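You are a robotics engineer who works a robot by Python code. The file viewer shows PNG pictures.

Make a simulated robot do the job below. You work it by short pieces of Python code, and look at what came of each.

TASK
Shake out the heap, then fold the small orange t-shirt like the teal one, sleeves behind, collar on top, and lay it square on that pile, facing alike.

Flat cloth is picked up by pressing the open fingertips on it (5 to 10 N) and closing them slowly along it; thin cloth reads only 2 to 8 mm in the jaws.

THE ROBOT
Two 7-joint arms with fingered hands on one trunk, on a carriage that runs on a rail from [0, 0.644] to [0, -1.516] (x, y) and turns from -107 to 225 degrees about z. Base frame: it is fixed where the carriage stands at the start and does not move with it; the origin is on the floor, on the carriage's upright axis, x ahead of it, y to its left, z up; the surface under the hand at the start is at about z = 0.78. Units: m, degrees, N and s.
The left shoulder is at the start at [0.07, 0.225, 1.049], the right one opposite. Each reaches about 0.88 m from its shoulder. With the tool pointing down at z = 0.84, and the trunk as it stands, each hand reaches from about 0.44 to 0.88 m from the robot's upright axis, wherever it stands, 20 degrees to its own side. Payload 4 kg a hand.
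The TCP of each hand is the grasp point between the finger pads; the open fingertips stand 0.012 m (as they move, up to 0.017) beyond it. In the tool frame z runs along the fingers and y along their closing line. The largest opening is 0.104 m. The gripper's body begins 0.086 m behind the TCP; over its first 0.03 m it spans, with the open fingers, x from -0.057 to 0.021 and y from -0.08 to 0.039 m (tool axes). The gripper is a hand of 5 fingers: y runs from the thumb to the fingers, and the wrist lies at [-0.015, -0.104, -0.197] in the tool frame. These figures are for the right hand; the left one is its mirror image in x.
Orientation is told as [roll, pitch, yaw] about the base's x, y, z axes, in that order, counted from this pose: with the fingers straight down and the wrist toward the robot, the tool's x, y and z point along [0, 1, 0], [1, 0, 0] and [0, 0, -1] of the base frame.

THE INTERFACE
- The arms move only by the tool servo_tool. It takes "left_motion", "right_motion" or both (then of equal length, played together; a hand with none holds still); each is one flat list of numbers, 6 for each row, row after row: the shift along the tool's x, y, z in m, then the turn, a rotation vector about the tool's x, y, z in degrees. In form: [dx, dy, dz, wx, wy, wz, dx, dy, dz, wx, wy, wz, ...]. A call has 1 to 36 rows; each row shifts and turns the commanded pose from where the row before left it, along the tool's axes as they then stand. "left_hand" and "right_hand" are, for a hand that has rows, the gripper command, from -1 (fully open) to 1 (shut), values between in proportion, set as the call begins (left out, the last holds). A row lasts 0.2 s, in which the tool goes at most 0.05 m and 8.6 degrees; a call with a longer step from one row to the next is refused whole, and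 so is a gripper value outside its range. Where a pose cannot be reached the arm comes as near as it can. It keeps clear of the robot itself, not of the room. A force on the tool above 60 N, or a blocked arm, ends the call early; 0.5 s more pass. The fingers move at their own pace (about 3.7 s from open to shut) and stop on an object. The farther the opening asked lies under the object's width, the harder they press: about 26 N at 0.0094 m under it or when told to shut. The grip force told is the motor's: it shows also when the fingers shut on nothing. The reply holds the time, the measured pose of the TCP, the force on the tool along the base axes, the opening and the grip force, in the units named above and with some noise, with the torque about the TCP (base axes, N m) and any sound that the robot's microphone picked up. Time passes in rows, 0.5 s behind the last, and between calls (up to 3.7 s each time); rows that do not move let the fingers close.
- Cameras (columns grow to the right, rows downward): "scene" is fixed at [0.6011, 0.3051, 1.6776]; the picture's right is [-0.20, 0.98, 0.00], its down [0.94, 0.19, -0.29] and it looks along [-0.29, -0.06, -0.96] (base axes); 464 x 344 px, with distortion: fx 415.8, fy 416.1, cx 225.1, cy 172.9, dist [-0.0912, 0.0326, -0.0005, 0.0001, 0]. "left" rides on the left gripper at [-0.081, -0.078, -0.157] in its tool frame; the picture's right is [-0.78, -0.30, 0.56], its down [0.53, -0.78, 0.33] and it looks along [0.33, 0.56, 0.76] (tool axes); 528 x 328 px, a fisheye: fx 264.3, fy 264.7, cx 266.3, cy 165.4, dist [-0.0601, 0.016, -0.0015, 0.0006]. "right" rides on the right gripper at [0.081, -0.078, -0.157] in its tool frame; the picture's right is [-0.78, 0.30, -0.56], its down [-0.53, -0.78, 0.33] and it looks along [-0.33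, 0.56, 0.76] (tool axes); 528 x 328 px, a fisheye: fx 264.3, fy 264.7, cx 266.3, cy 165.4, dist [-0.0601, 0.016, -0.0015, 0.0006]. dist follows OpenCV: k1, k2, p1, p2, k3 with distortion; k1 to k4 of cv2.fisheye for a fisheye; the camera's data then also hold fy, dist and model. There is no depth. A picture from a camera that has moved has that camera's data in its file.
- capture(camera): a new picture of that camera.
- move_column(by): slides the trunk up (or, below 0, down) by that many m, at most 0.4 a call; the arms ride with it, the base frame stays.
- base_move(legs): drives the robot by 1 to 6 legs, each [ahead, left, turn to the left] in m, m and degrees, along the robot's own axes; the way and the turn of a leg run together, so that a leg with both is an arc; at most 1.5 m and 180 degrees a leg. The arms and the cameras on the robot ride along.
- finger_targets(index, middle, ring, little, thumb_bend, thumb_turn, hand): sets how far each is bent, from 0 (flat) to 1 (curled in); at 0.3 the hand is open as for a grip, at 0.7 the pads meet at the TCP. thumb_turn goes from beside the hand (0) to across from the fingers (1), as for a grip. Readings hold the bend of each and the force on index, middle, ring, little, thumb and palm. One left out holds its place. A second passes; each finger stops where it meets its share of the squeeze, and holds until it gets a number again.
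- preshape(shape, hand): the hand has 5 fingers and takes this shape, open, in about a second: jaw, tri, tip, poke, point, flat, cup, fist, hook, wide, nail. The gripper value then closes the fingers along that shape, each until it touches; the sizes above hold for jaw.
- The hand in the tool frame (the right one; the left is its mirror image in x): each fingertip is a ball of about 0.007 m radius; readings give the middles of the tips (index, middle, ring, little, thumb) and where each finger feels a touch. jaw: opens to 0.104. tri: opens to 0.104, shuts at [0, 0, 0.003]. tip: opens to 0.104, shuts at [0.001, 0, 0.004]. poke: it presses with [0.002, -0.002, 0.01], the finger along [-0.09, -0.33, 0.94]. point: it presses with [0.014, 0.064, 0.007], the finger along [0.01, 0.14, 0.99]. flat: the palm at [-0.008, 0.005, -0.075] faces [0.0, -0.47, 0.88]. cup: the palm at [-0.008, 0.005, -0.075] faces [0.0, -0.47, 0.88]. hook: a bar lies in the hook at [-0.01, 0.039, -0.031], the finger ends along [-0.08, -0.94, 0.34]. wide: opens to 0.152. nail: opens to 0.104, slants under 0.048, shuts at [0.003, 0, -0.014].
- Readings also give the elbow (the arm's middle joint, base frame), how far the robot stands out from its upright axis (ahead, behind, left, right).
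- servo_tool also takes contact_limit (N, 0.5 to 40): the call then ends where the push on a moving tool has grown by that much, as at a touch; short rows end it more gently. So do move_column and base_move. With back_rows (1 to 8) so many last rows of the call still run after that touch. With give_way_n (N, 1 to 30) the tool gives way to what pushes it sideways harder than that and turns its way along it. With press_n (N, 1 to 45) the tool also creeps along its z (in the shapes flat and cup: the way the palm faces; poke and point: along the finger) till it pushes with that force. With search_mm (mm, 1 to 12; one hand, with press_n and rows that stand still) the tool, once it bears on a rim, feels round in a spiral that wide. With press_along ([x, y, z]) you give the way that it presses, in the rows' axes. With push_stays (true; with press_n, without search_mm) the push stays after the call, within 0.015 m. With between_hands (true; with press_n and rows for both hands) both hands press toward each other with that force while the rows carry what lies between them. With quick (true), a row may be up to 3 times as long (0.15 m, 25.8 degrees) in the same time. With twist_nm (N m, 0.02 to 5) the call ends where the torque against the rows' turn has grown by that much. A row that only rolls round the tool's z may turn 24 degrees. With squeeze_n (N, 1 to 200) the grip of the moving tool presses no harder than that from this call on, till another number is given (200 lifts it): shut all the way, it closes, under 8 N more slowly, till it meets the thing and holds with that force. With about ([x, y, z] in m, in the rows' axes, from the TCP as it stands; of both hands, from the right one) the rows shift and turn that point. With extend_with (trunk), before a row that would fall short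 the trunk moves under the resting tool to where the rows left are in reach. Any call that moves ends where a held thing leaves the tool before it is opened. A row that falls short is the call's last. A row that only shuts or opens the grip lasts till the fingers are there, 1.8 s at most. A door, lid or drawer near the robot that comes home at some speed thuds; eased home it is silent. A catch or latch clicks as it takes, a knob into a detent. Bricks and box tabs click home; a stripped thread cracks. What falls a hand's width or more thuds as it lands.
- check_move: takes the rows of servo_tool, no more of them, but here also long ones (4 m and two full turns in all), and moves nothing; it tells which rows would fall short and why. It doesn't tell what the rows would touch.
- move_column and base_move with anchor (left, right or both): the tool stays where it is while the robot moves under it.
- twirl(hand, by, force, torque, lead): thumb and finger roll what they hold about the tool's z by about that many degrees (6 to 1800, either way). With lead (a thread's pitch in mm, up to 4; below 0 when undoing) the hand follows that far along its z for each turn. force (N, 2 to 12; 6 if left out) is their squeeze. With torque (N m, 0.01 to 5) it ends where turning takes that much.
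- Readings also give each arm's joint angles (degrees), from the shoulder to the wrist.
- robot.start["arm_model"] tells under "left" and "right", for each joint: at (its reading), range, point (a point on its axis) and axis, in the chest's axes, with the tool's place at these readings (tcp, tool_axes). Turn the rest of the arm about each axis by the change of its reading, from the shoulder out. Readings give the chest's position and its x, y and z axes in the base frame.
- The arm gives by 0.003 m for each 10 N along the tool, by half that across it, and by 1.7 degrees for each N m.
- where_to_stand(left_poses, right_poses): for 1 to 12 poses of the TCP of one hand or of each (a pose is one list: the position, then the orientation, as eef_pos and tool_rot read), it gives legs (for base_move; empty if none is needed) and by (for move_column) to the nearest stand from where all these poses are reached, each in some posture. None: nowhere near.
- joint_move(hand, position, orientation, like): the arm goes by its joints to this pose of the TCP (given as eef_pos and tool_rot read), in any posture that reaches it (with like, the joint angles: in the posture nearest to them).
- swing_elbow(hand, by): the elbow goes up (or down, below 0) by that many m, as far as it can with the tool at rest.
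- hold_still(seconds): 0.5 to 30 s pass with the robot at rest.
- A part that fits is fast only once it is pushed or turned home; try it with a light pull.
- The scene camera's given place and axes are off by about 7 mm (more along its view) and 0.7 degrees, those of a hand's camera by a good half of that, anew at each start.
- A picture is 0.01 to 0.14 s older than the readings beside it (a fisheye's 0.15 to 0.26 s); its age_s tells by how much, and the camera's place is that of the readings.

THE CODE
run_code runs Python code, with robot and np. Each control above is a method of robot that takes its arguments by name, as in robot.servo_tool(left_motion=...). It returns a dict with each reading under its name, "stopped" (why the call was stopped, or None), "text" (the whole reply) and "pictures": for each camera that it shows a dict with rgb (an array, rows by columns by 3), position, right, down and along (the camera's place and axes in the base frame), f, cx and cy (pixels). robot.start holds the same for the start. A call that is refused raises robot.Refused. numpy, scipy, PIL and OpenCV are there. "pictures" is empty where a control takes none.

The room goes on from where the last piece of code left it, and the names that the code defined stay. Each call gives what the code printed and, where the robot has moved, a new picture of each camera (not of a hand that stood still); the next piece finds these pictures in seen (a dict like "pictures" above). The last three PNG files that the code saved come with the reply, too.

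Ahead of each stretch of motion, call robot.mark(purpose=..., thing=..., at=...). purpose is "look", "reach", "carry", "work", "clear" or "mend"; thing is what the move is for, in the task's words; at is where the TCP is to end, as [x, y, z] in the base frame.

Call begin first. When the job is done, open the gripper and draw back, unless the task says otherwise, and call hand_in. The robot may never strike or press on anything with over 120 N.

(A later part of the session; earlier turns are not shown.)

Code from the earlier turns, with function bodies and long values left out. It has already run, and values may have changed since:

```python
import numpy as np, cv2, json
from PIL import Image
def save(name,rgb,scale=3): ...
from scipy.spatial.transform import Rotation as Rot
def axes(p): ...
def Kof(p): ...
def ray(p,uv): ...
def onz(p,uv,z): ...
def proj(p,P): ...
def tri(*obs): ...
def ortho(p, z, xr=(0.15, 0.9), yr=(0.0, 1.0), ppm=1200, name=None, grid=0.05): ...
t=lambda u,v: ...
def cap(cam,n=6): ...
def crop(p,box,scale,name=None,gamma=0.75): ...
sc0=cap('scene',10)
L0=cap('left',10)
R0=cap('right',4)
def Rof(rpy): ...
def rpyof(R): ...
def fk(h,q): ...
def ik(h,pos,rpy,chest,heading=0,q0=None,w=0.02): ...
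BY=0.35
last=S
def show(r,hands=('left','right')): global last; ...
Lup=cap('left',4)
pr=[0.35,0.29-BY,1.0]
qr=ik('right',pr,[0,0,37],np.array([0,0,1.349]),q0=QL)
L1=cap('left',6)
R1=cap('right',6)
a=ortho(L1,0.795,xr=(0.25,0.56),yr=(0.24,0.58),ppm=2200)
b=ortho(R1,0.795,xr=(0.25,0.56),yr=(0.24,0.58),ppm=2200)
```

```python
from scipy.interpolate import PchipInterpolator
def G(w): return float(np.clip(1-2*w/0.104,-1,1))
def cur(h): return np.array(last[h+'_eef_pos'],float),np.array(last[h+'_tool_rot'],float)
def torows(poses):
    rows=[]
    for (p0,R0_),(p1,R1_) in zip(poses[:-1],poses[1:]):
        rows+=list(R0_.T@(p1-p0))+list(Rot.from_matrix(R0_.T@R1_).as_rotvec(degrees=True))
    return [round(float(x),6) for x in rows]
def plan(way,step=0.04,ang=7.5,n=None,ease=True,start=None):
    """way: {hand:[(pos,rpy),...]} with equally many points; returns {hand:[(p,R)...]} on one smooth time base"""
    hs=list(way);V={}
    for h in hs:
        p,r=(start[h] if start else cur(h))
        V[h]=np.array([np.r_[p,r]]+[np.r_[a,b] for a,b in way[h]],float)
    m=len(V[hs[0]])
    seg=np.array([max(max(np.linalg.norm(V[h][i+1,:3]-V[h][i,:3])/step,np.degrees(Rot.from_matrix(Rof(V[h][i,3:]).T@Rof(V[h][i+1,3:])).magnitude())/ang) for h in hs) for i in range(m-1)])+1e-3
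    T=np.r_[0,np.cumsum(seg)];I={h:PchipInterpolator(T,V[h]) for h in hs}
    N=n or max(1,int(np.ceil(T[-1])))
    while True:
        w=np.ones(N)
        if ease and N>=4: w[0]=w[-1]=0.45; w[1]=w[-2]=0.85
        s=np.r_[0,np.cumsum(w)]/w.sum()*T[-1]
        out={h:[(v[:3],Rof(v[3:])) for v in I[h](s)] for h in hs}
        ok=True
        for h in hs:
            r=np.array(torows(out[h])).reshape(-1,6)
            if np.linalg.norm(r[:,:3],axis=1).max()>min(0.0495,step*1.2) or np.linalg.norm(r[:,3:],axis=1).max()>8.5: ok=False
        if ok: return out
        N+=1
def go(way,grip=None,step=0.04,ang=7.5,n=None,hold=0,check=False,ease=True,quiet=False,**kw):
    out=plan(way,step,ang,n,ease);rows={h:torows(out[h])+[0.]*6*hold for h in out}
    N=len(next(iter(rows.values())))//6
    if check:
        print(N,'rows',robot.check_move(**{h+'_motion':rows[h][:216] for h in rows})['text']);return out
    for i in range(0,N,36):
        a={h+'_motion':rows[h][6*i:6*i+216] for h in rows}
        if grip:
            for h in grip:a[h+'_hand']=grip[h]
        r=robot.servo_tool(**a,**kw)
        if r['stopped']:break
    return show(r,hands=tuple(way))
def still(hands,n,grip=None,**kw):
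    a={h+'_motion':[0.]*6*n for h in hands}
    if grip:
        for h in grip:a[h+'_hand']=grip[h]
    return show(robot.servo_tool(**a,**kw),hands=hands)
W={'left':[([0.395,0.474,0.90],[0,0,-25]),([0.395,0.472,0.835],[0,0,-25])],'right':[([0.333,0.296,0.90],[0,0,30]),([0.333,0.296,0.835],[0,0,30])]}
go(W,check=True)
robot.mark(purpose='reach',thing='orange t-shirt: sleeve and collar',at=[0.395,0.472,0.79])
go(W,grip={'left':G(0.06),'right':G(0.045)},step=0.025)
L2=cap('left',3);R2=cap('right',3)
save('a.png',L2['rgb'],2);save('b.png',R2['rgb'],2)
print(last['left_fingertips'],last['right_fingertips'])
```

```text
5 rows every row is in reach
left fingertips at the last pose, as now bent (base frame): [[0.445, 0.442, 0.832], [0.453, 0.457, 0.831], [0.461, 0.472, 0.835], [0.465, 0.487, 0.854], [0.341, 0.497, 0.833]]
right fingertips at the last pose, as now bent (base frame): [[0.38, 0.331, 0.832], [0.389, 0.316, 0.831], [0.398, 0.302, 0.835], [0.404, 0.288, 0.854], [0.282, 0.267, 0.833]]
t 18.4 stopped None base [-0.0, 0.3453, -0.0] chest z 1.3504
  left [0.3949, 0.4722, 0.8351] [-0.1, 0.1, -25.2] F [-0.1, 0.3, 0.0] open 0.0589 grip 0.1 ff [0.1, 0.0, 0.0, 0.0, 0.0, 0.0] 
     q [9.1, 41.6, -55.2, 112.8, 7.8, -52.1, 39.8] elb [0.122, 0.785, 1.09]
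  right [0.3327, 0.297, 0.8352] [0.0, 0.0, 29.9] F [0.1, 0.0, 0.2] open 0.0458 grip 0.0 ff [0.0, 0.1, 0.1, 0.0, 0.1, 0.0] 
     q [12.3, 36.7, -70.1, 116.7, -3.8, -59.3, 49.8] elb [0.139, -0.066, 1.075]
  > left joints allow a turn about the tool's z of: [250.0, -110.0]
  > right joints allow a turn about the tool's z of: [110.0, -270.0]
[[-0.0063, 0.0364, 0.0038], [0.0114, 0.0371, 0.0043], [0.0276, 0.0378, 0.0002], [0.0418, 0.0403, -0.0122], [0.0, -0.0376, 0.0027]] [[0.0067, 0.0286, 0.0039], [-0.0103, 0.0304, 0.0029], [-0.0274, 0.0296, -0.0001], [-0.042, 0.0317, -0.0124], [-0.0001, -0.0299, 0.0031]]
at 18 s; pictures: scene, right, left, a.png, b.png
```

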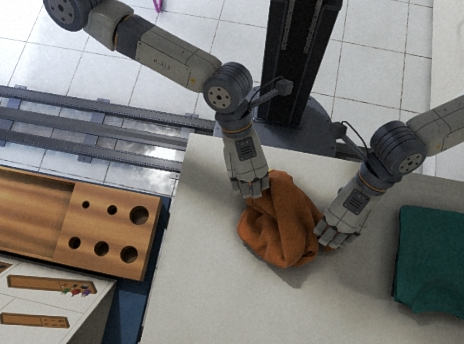

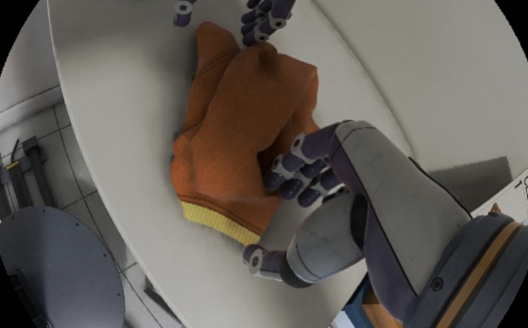

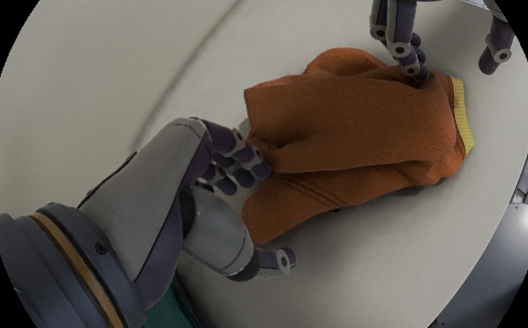

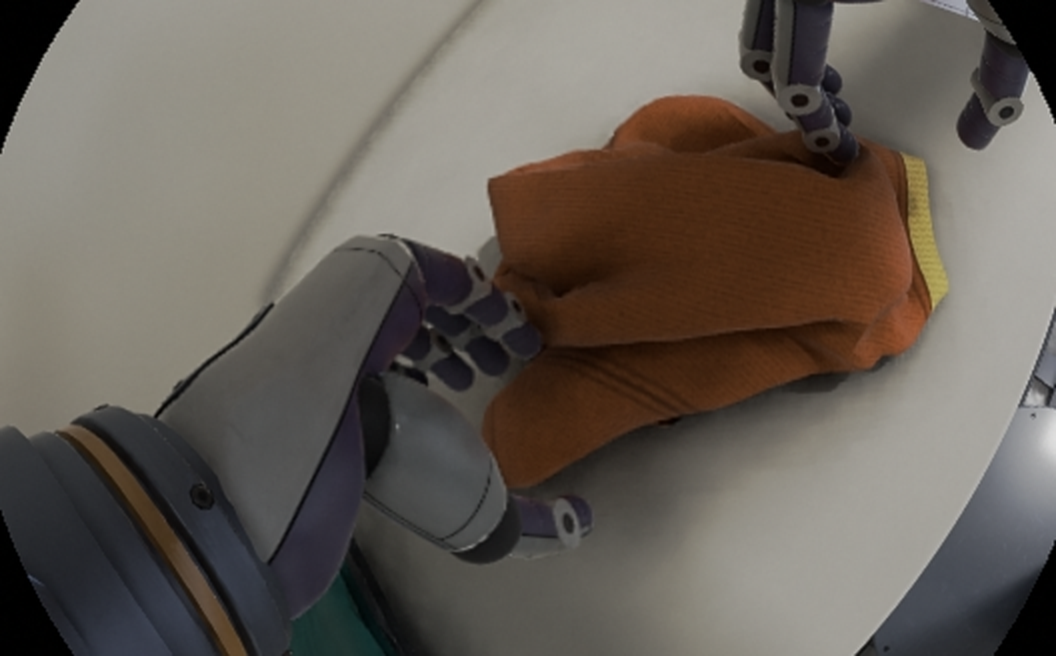

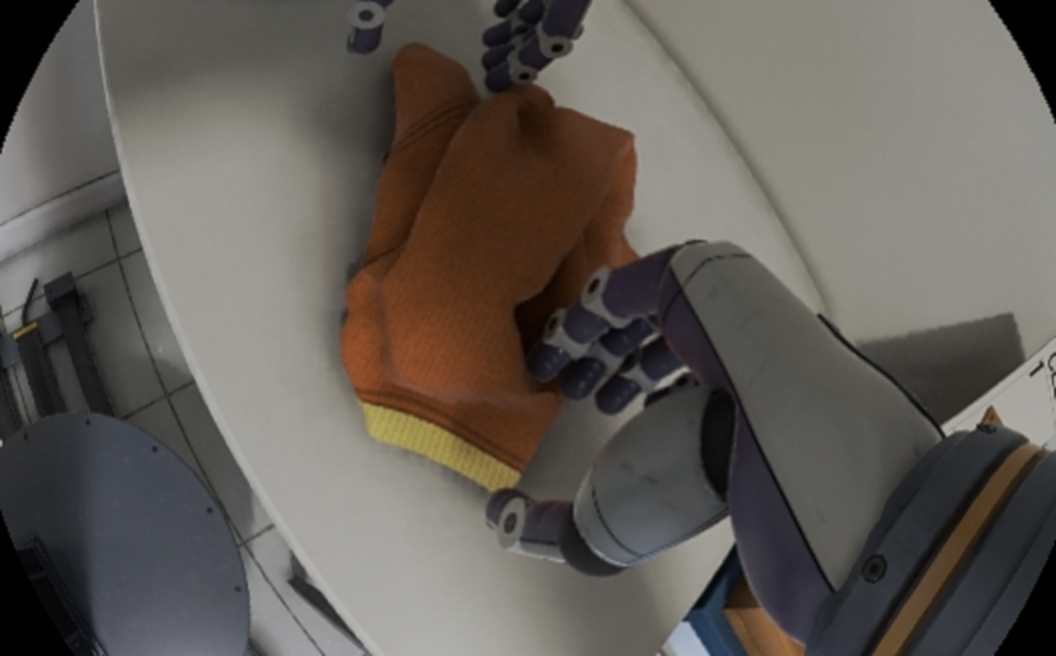

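```python
go({'left':[([0.395,0.470,0.80],[0,0,-25])],'right':[([0.331,0.295,0.80],[0,0,30])]},step=0.015)
still(('left','right'),8,press_n=6)
```

```text
t 19.5 stopped None base [-0.0, 0.3453, -0.0] chest z 1.3504
  left [0.3953, 0.4695, 0.8001] [-0.1, 0.0, -24.7] F [-0.4, -0.1, 0.8] open 0.059 grip 0.0 ff [0.0, 0.0, 0.0, 0.0, 0.0, 0.1] 
     q [7.6, 38.7, -55.4, 106.4, 4.8, -47.5, 40.2] elb [0.116, 0.772, 1.079]
  right [0.3307, 0.2942, 0.8] [0.0, 0.0, 29.9] F [0.0, 0.2, 1.0] open 0.0461 grip 0.0 ff [0.1, 0.0, 0.1, 0.0, 0.1, 0.0] 
     q [10.4, 35.6, -70.2, 110.6, -6.7, -53.8, 50.9] elb [0.13, -0.06, 1.069]
  > left joints allow a turn about the tool's z of: [240.0, -110.0]
  > right joints allow a turn about the tool's z of: [100.0, -60.0]
t 21.8 stopped None base [-0.0, 0.3453, -0.0] chest z 1.3504
  left [0.3952, 0.4695, 0.794] [-0.1, -0.6, -24.7] F [-0.3, 1.0, 4.9] open 0.0594 grip 0.0 ff [0.0, 0.1, 0.0, 0.0, 0.0, 0.1] 
     q [7.0, 38.3, -55.3, 105.1, 3.6, -45.9, 40.5] elb [0.114, 0.77, 1.077]
  right [0.3314, 0.2953, 0.7956] [-0.1, -0.4, 29.8] F [0.2, -0.9, 6.1] open 0.0435 grip 0.1 ff [0.0, 0.0, 0.0, 0.0, 0.0, 0.0] 
     q [10.0, 35.2, -70.1, 109.5, -7.5, -52.8, 51.2] elb [0.129, -0.058, 1.067]
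  > left joints allow a turn about the tool's z of: [50.0, -100.0]
  > right joints allow a turn about the tool's z of: [100.0, -60.0]
at 22 s; pictures: scene, right, left
```

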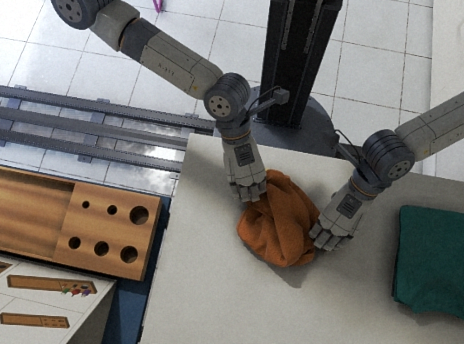

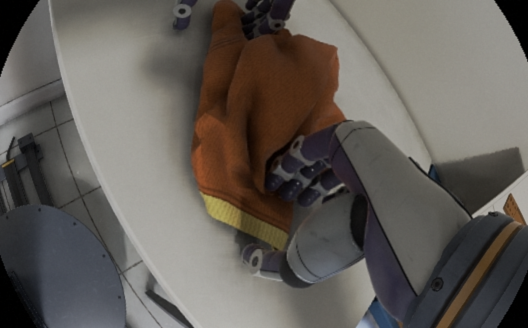

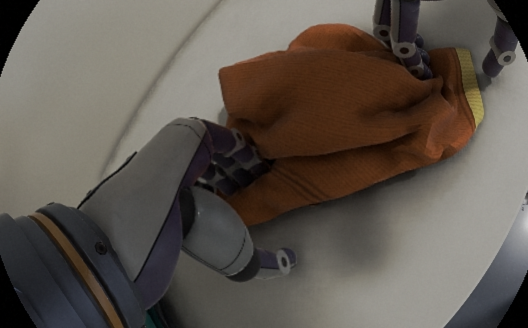

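```python
robot.mark(purpose='work',thing='orange t-shirt: pinch sleeve and collar',at=[0.395,0.47,0.794])
still(('left','right'),11,grip={'left':1,'right':1},press_n=6)
L2=cap('left',3);R2=cap('right',3)
crop(L2,(170,20,520,300),3,'a.png');crop(R2,(140,0,400,300),3,'b.png')
```

```text
t 26.7 stopped None base [-0.0, 0.3453, -0.0] chest z 1.3504
  left [0.395, 0.4699, 0.7929] [0.0, -0.3, -24.7] F [-0.6, 0.5, 6.0] open 0.0 grip 26.4 ff [0.0, 0.0, 0.0, 0.0, 0.0, 0.1] 
     q [7.1, 38.2, -55.4, 104.9, 3.9, -46.1, 40.3] elb [0.114, 0.769, 1.077]
  right [0.3311, 0.295, 0.7956] [-0.1, -0.1, 29.8] F [0.4, -0.9, 6.1] open 0.0 grip 26.1 ff [0.0, 0.1, 0.0, 0.1, 0.0, 0.0] 
     q [10.2, 35.1, -70.1, 109.5, -7.1, -53.2, 51.0] elb [0.13, -0.058, 1.067]
  > left joints allow a turn about the tool's z of: [50.0, -100.0]
  > right joints allow a turn about the tool's z of: [100.0, -60.0]
at 27 s; pictures: scene, right, left, a.png, b.png
```

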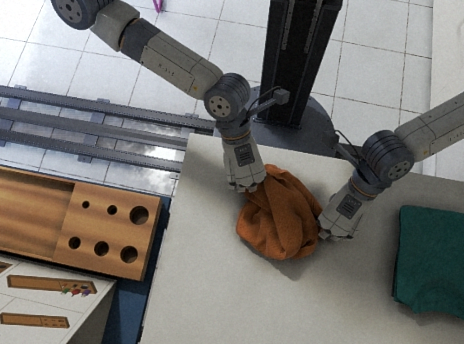

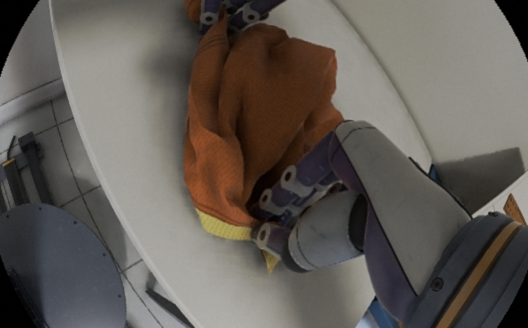

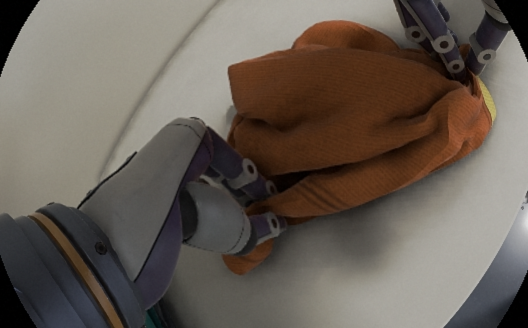

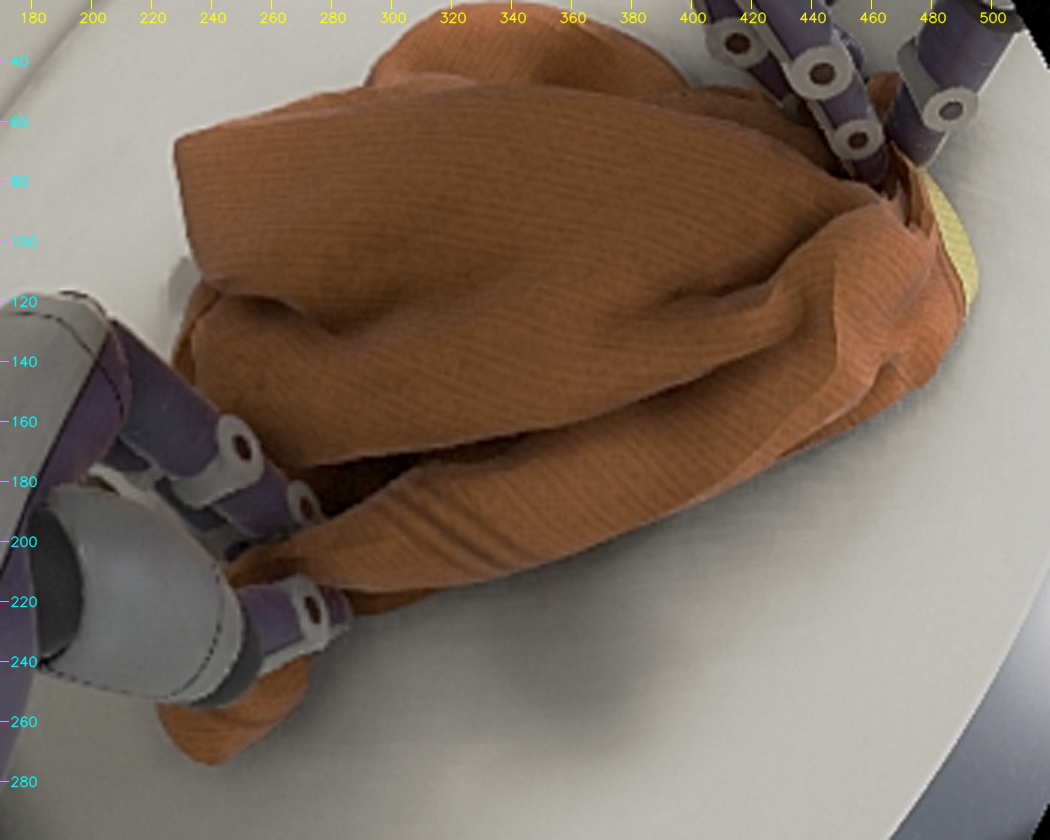

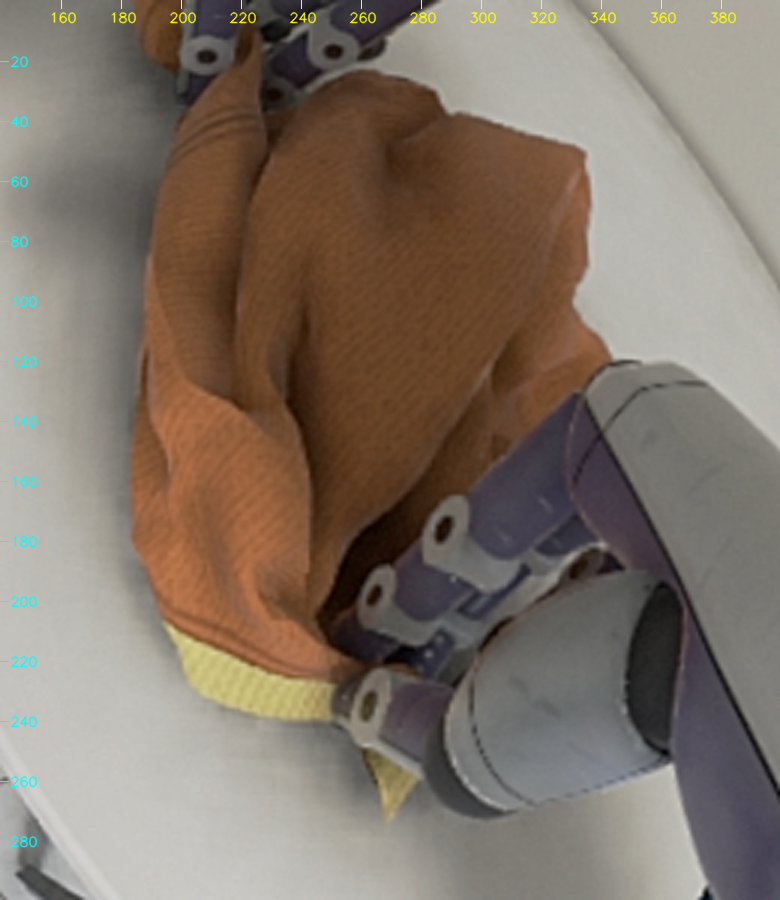

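```python
W={'left':[([0.41,0.475,0.88],[0,-3,-25]),([0.49,0.485,1.08],[0,-15,-25]),([0.55,0.49,1.27],[0,-25,-25])],
   'right':[([0.365,0.29,0.88],[0,-3,29]),([0.48,0.29,1.08],[0,-15,26]),([0.55,0.29,1.27],[0,-25,25])]}
go(W,check=True)
robot.mark(purpose='work',thing='orange t-shirt: lift to shake out',at=[0.55,0.49,1.27])
go(W,step=0.035)
def look(names='slr',sc=2,n=3):
    global sc_,L_,R_
    sc_=cap('scene',n);L_=cap('left',n);R_=cap('right',n)
    for k,p,f in (('s',sc_,'s.png'),('l',L_,'l.png'),('r',R_,'r.png')):
        if k in names: crop(p,(0,0,p['rgb'].shape[1],p['rgb'].shape[0]),sc,f)
look()
```

```text
14 rows every row is in reach
left fingertips at the last pose, as now bent (base frame): [[0.552, 0.481, 1.265], [0.56, 0.495, 1.265], [0.563, 0.513, 1.266], [0.566, 0.529, 1.279], [0.543, 0.492, 1.259]]
right fingertips at the last pose, as now bent (base frame): [[0.55, 0.298, 1.265], [0.558, 0.283, 1.263], [0.563, 0.266, 1.266], [0.566, 0.25, 1.279], [0.541, 0.285, 1.259]]
t 30.5 stopped None base [0.0001, 0.3453, -0.0] chest z 1.3495
  left [0.5514, 0.4896, 1.2672] [0.0, -24.9, -24.9] F [0.2, -0.2, -0.9] open 0.0 grip 26.2 ff [0.0, 0.1, 0.0, 0.0, 0.1, 0.0] 
     q [52.6, 45.3, -33.4, 126.9, 46.8, -75.6, 33.2] elb [0.275, 0.807, 1.2129]
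  right [0.551, 0.29, 1.267] [0.0, -24.9, 25.4] F [-0.3, -0.1, 0.1] open 0.0 grip 25.4 ff [0.2, 0.0, 0.1, 0.0, 0.0, 0.0] 
     q [58.4, 32.0, -42.6, 125.4, 36.0, -83.3, 40.1] elb [0.331, -0.046, 1.207]
  > left joints allow a turn about the tool's z of: [210.0, -50.0]
  > right joints allow a turn about the tool's z of: [110.0, -220.0]
at 33 s; pictures: scene, right, left, s.png, l.png, r.png
```

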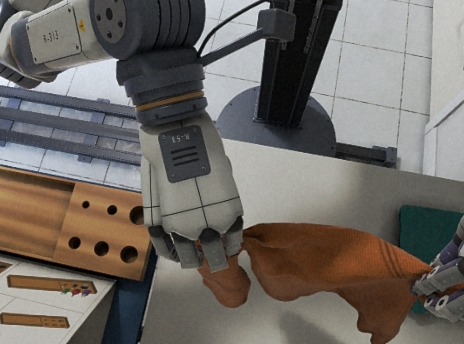

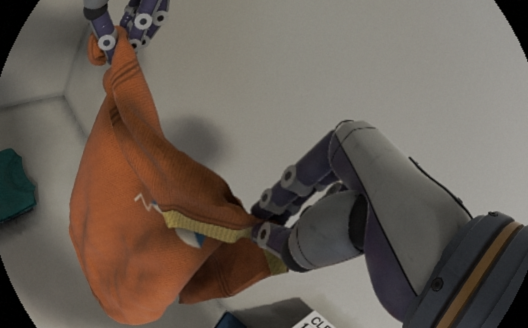

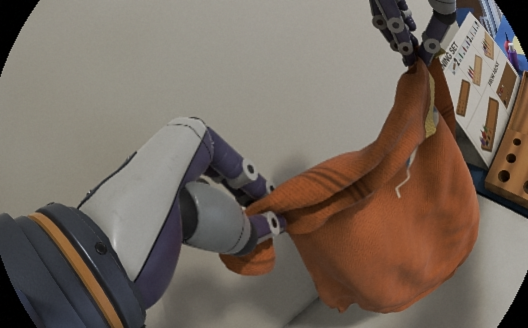

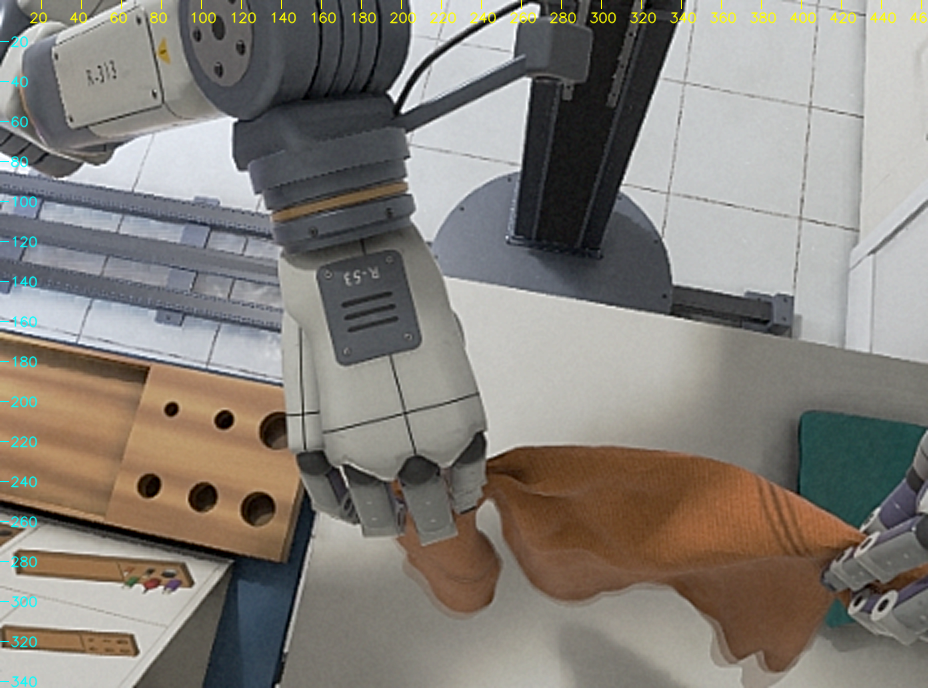

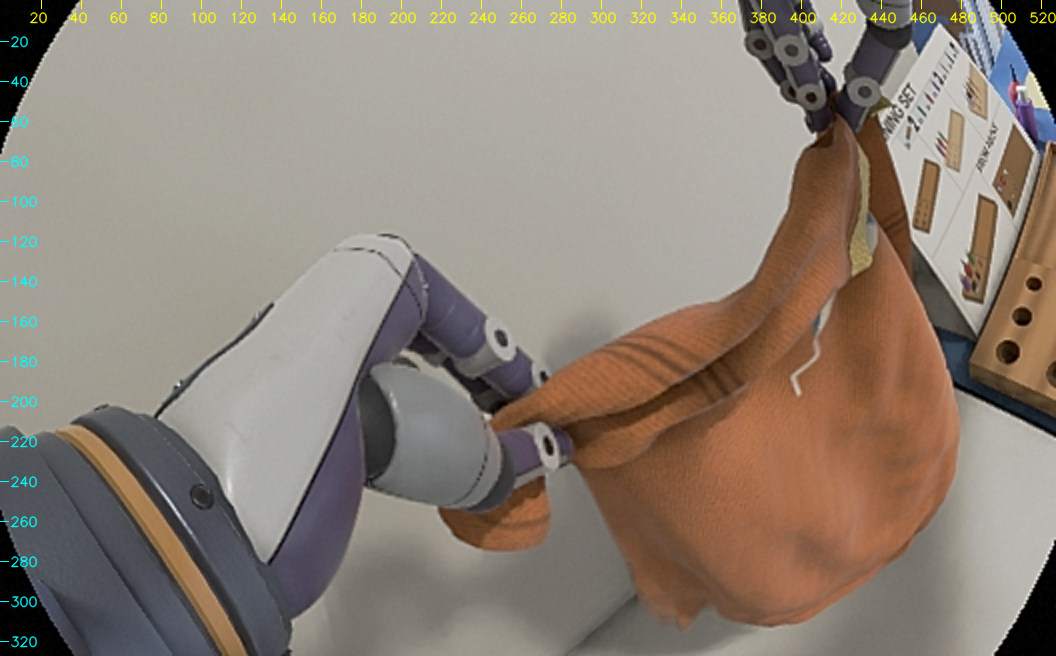

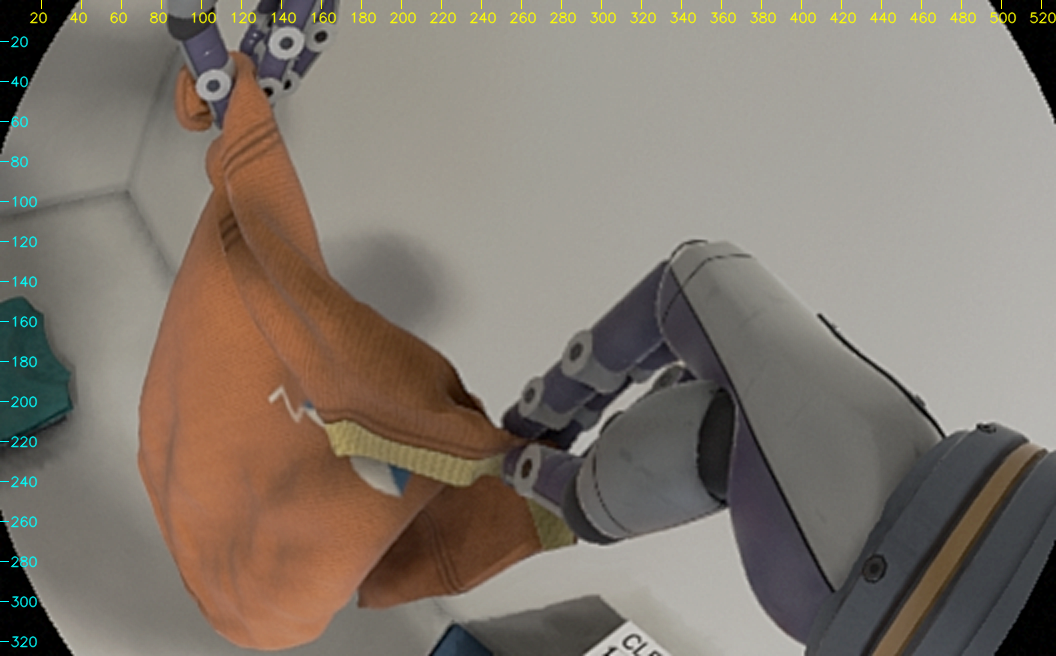

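```python
look(n=3)
print(tri((sc_,(383,336)),(L_,(341,313))))
print('collar L',tri((L_,(425,137)),(R_,(163,212))))
print('print',tri((L_,(399,196)),(R_,(135,199))))
print('armhole top',tri((L_,(350,185)),(R_,(112,85))))
print('R cuff',tri((sc_,(232,305)),(R_,(180,302))))
```

```text
(array([0.606, 0.554, 0.986]), [0.0082, 0.0082])
collar L (array([0.531, 0.346, 1.207]), [0.0007, 0.0007])
print (array([0.557, 0.388, 1.15 ]), [0.0009, 0.0009])
armhole top (array([0.514, 0.439, 1.263]), [0.0015, 0.0015])
R cuff (array([0.6  , 0.289, 1.002]), [0.0291, 0.0291])
at 33 s; pictures: s.png, l.png, r.png
```

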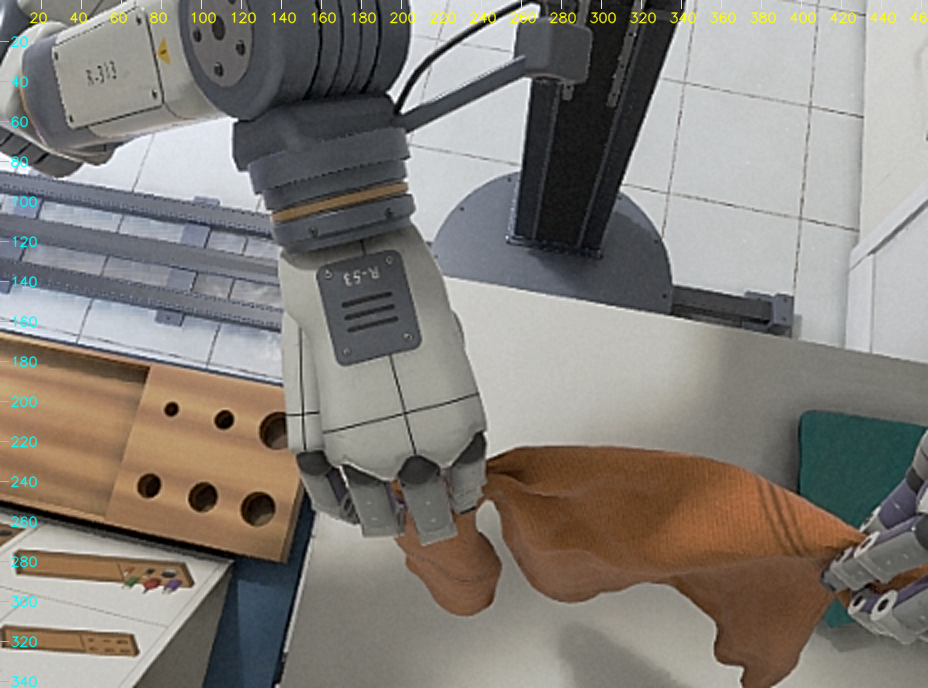

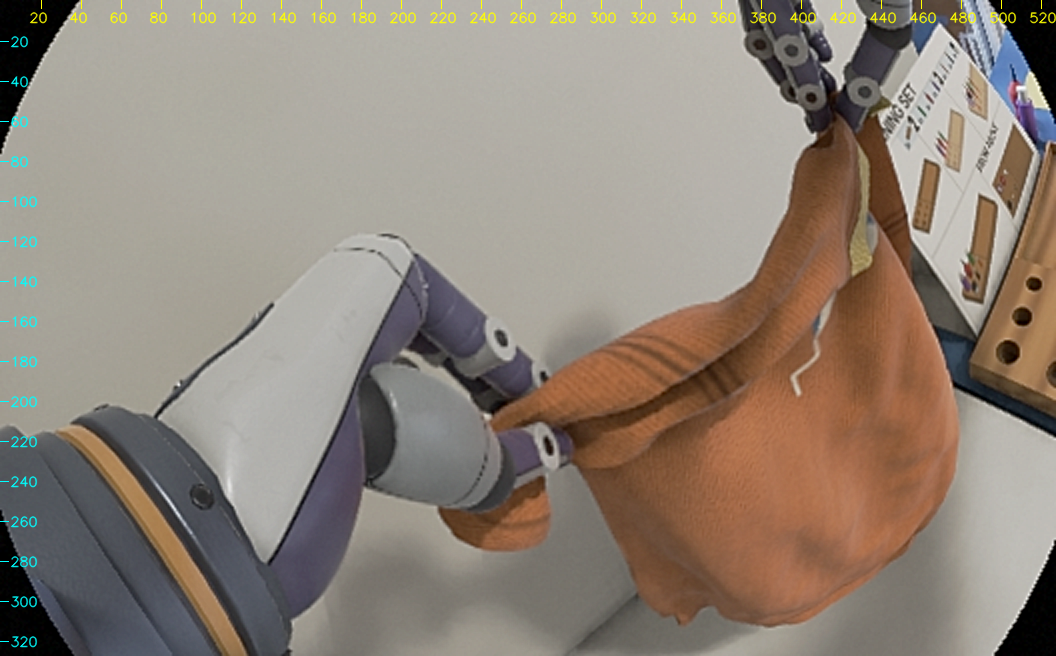

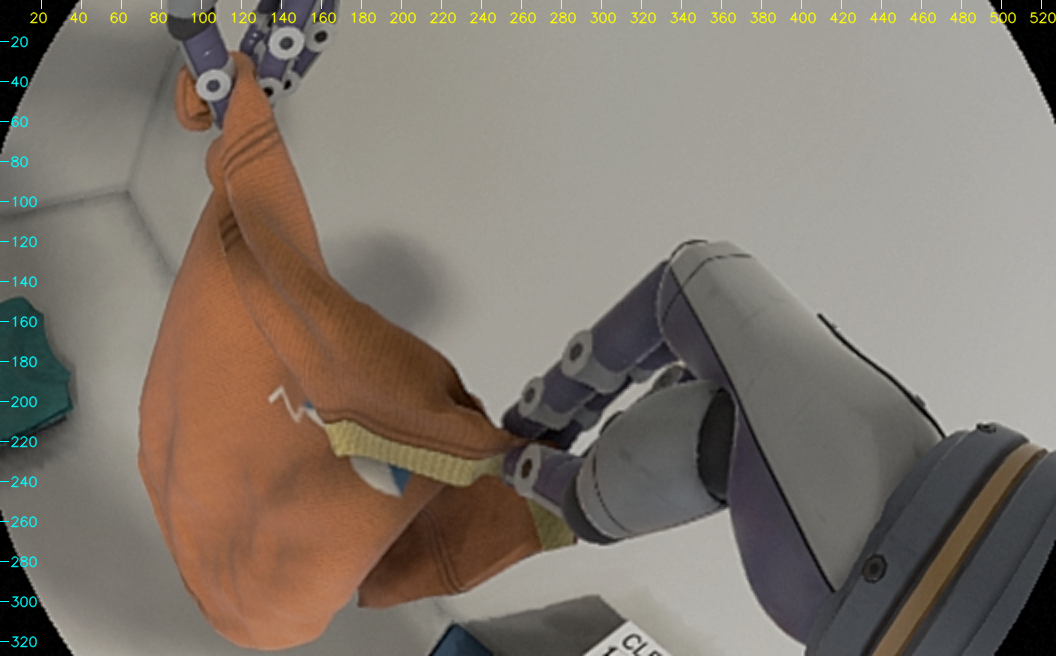

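```python
def shake(n=3,dz=0.10,dx=0.03):
    a={}
    for h in ('left','right'):
        p,r=cur(h);R=Rof(r);d=R.T@np.array([dx,0,-dz]);rows=[]
        for i in range(n): rows+=list(d)+[0]*3+[0]*6+list(-d)+[0]*3+[0]*6
        a[h+'_motion']=[float(x) for x in rows]
    return show(robot.servo_tool(quick=True,**a))
robot.mark(purpose='work',thing='orange t-shirt: shake out',at=[0.55,0.49,1.27])
shake()
look()
```

```text
t 35.7 stopped None base [-0.0, 0.3453, -0.0] chest z 1.3495
  left [0.5503, 0.489, 1.2674] [0.0, -24.9, -24.9] F [-0.3, -0.3, -0.8] open 0.0 grip 25.8 ff [0.0, 0.1, 0.0, 0.0, 0.0, 0.1] 
     q [52.5, 45.1, -33.2, 127.1, 46.6, -75.8, 33.3] elb [0.275, 0.806, 1.212]
  right [0.5502, 0.2902, 1.2677] [0.0, -25.0, 25.4] F [-0.1, 0.0, 0.0] open 0.0 grip 25.8 ff [0.0, 0.0, 0.1, 0.0, 0.0, 0.1] 
     q [58.0, 31.7, -42.1, 125.5, 35.8, -83.6, 39.7] elb [0.331, -0.044, 1.205]
  > left joints allow a turn about the tool's z of: [210.0, -50.0]
  > right joints allow a turn about the tool's z of: [110.0, -220.0]
at 38 s; pictures: scene, s.png, l.png, r.png
```

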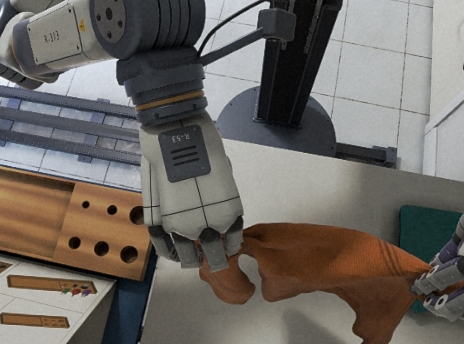

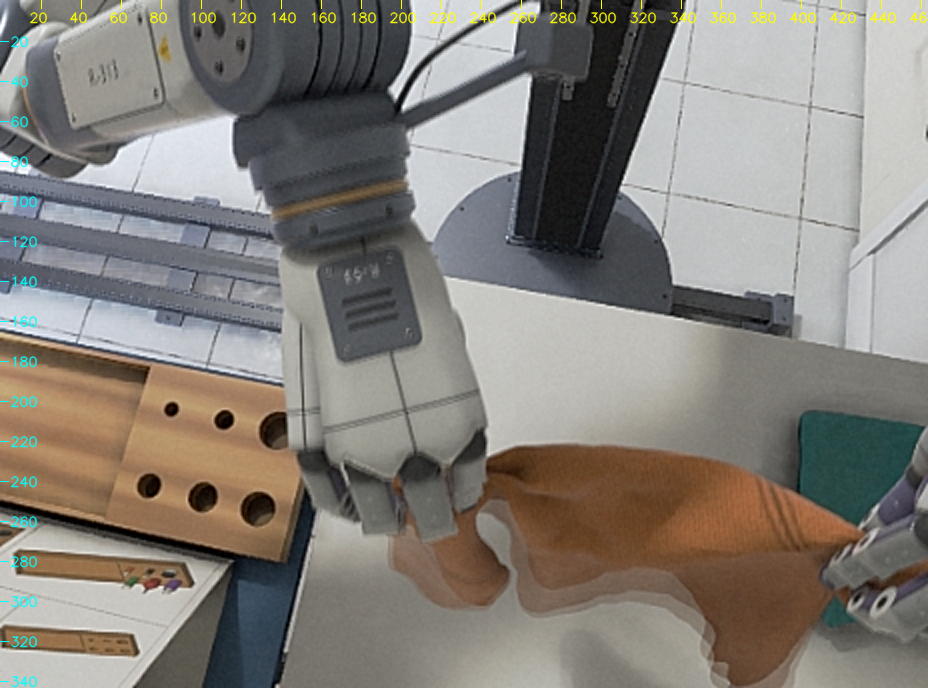

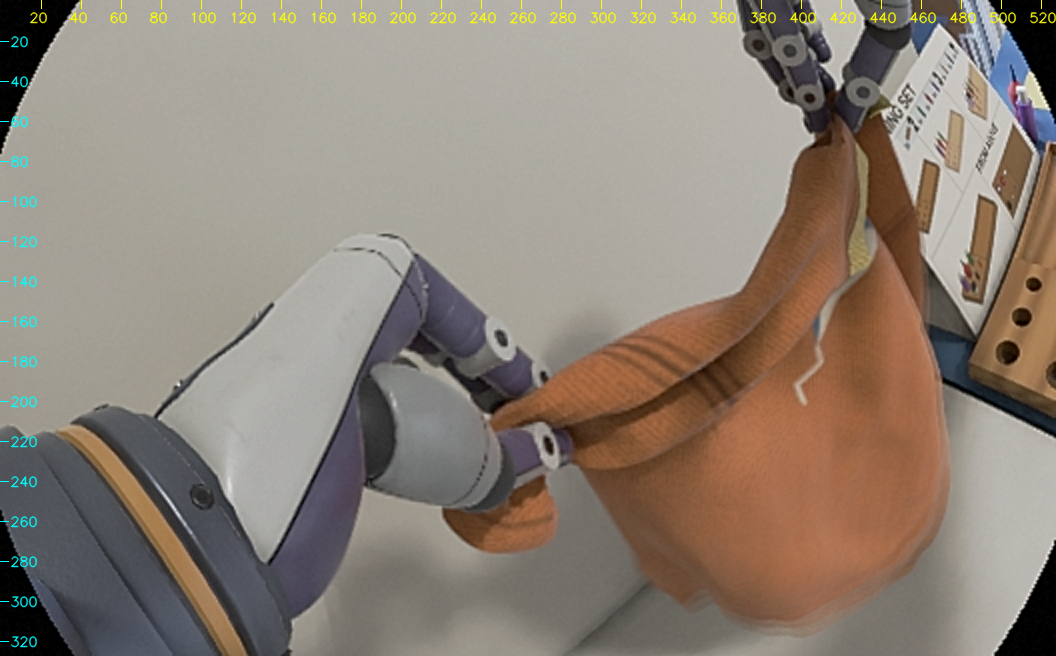

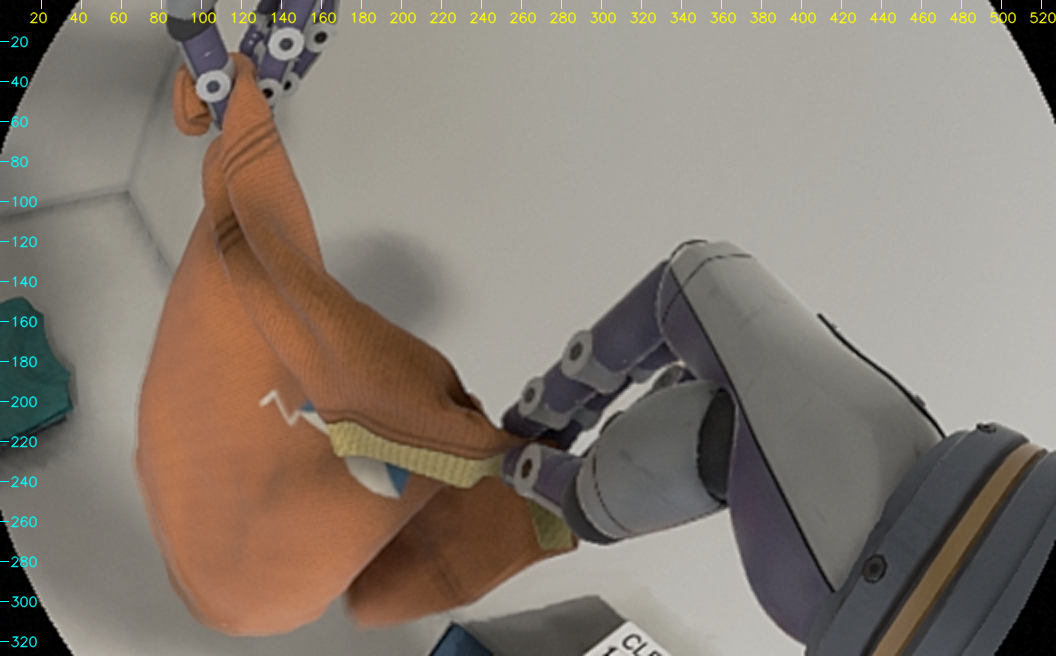

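```python
W={'left':[([0.66,0.51,1.19],[0,-25,-25]),([0.68,0.52,1.10],[0,-22,-25]),([0.58,0.53,0.97],[0,-12,-22]),([0.47,0.54,0.86],[0,-3,-20]),([0.385,0.54,0.812],[0,0,-20])],
   'right':[([0.65,0.31,1.21],[0,-25,25]),([0.66,0.325,1.14],[0,-22,25]),([0.55,0.335,1.0],[0,-12,22]),([0.42,0.345,0.87],[0,-3,20]),([0.33,0.348,0.812],[0,0,20])]}
go(W,check=True)
robot.mark(purpose='work',thing='orange t-shirt: lay out on the table',at=[0.385,0.54,0.812])
go(W,step=0.035)
look()
```

```text
18 rows every row is in reach
left fingertips at the last pose, as now bent (base frame): [[0.387, 0.533, 0.807], [0.392, 0.548, 0.808], [0.394, 0.567, 0.811], [0.402, 0.58, 0.824], [0.376, 0.544, 0.808]]
right fingertips at the last pose, as now bent (base frame): [[0.328, 0.356, 0.808], [0.334, 0.34, 0.807], [0.339, 0.323, 0.811], [0.346, 0.309, 0.824], [0.317, 0.344, 0.809]]
t 43.7 stopped None base [-0.0, 0.3453, -0.0] chest z 1.35
  left [0.3854, 0.5413, 0.8121] [-0.1, 0.0, -20.1] F [0.1, 0.0, -0.4] open 0.0 grip 25.6 ff [0.1, 0.0, 0.0, 0.0, 0.1, 0.1] 
     q [-3.0, 45.3, -42.5, 110.9, 8.5, -44.3, 36.7] elb [0.07, 0.804, 1.101]
  right [0.3298, 0.3489, 0.8116] [0.0, 0.0, 19.9] F [0.4, 0.2, 0.2] open 0.0 grip 25.7 ff [0.1, 0.0, 0.2, 0.0, 0.0, 0.0] 
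     q [9.1, 24.4, -70.5, 108.5, -14.2, -66.4, 58.4] elb [0.129, -0.001, 1.038]
  > left joints allow a turn about the tool's z of: [250.0, -110.0]
  > right joints allow a turn about the tool's z of: [80.0, -80.0]
at 44 s; pictures: scene, right, left, s.png, l.png, r.png
```

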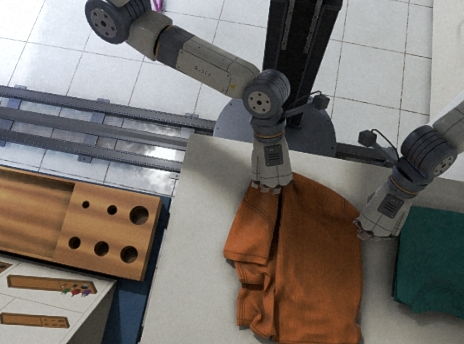

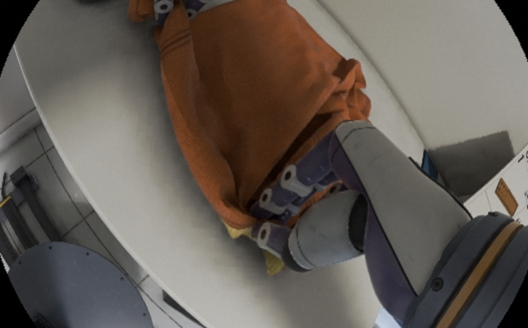

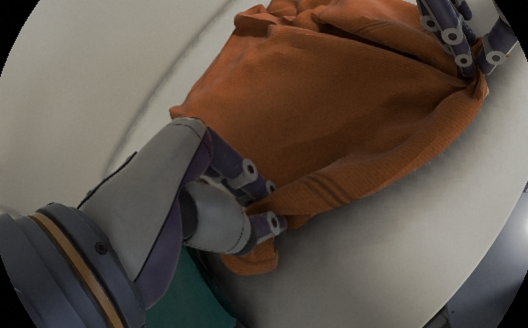

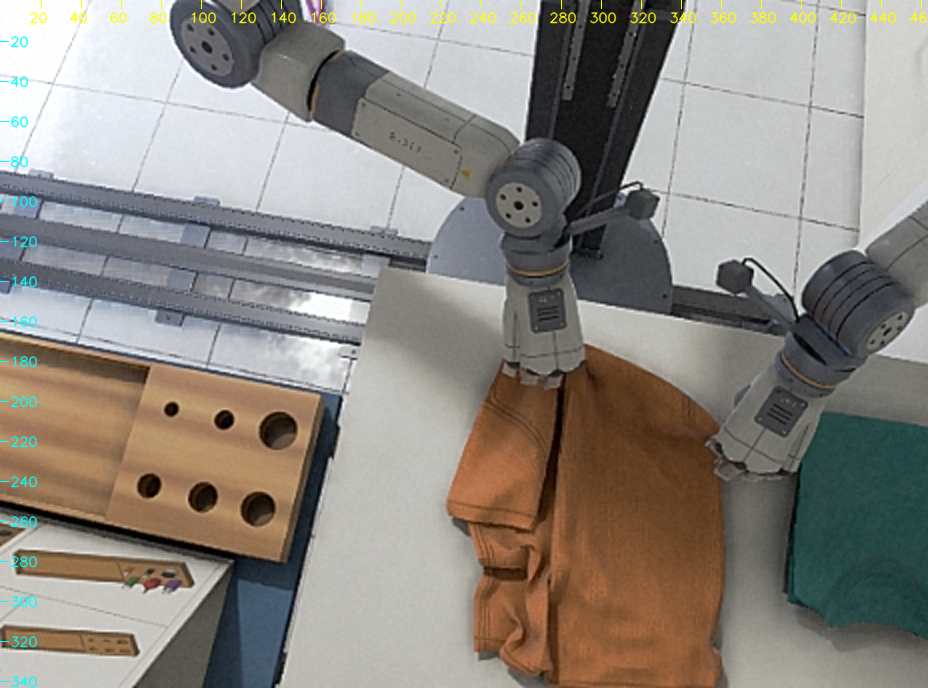

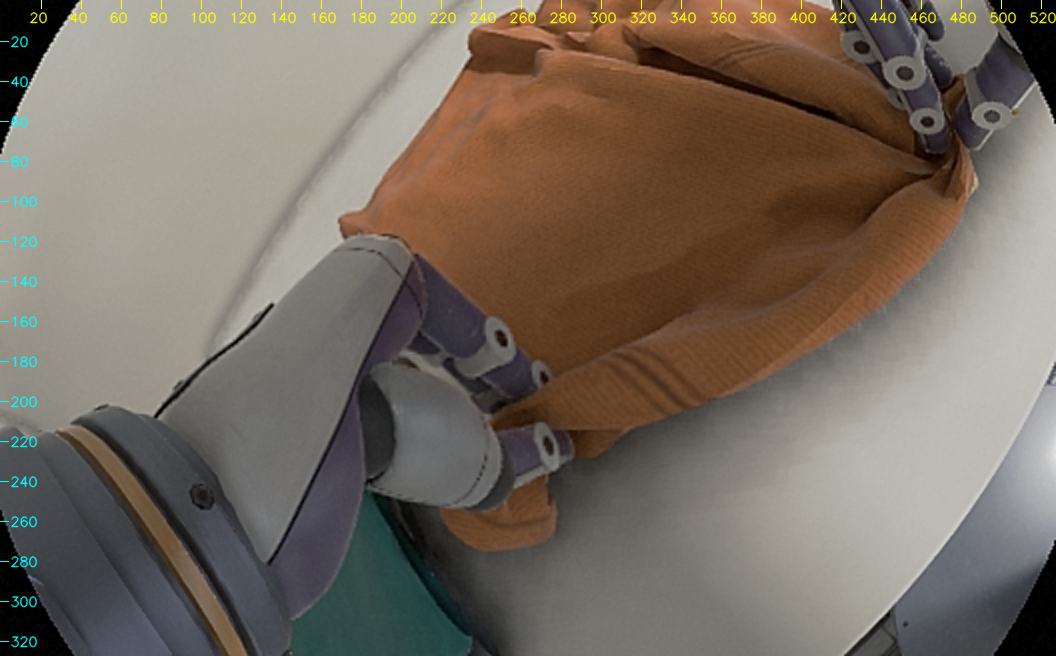

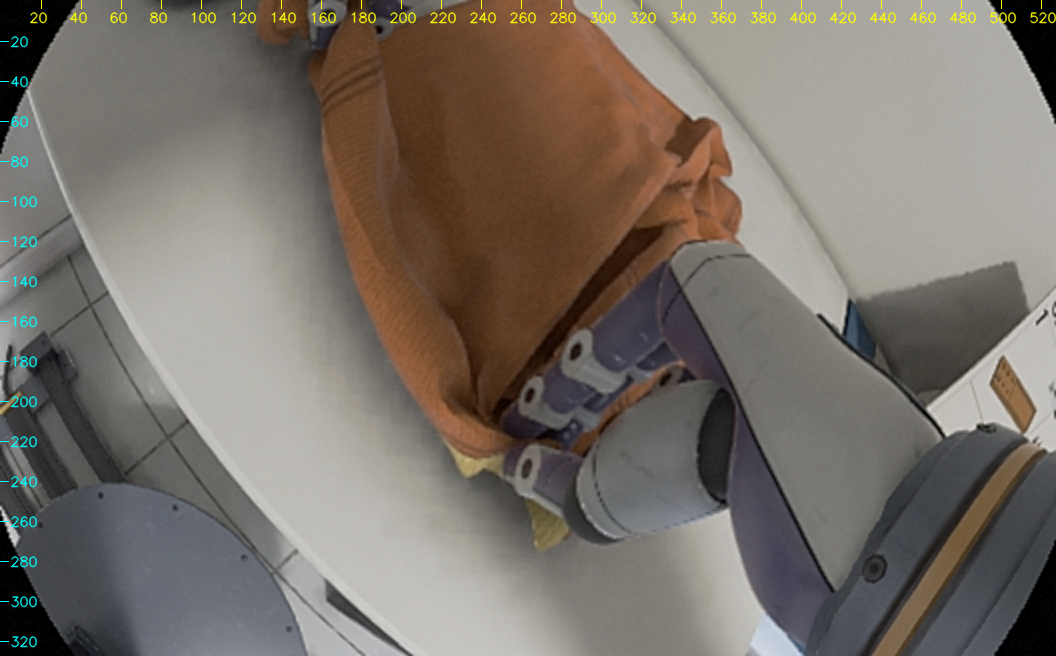

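```python
sc_=cap('scene',6)
def gam(a,g=0.7): return ((a/255.)**g*255).astype(np.uint8)
def top(ps,z=0.785,xr=(0.24,0.80),yr=(0.12,0.70),ppm=1500,name='a.png'):
    Image.fromarray(gam(np.hstack([ortho(p,z,xr=xr,yr=yr,ppm=ppm) for p in ps]))).save(name)
top([sc_],ppm=1800)
crop(sc_,(210,160,400,344),6,'b.png')
```

```text
at 44 s; pictures: a.png, b.png
```

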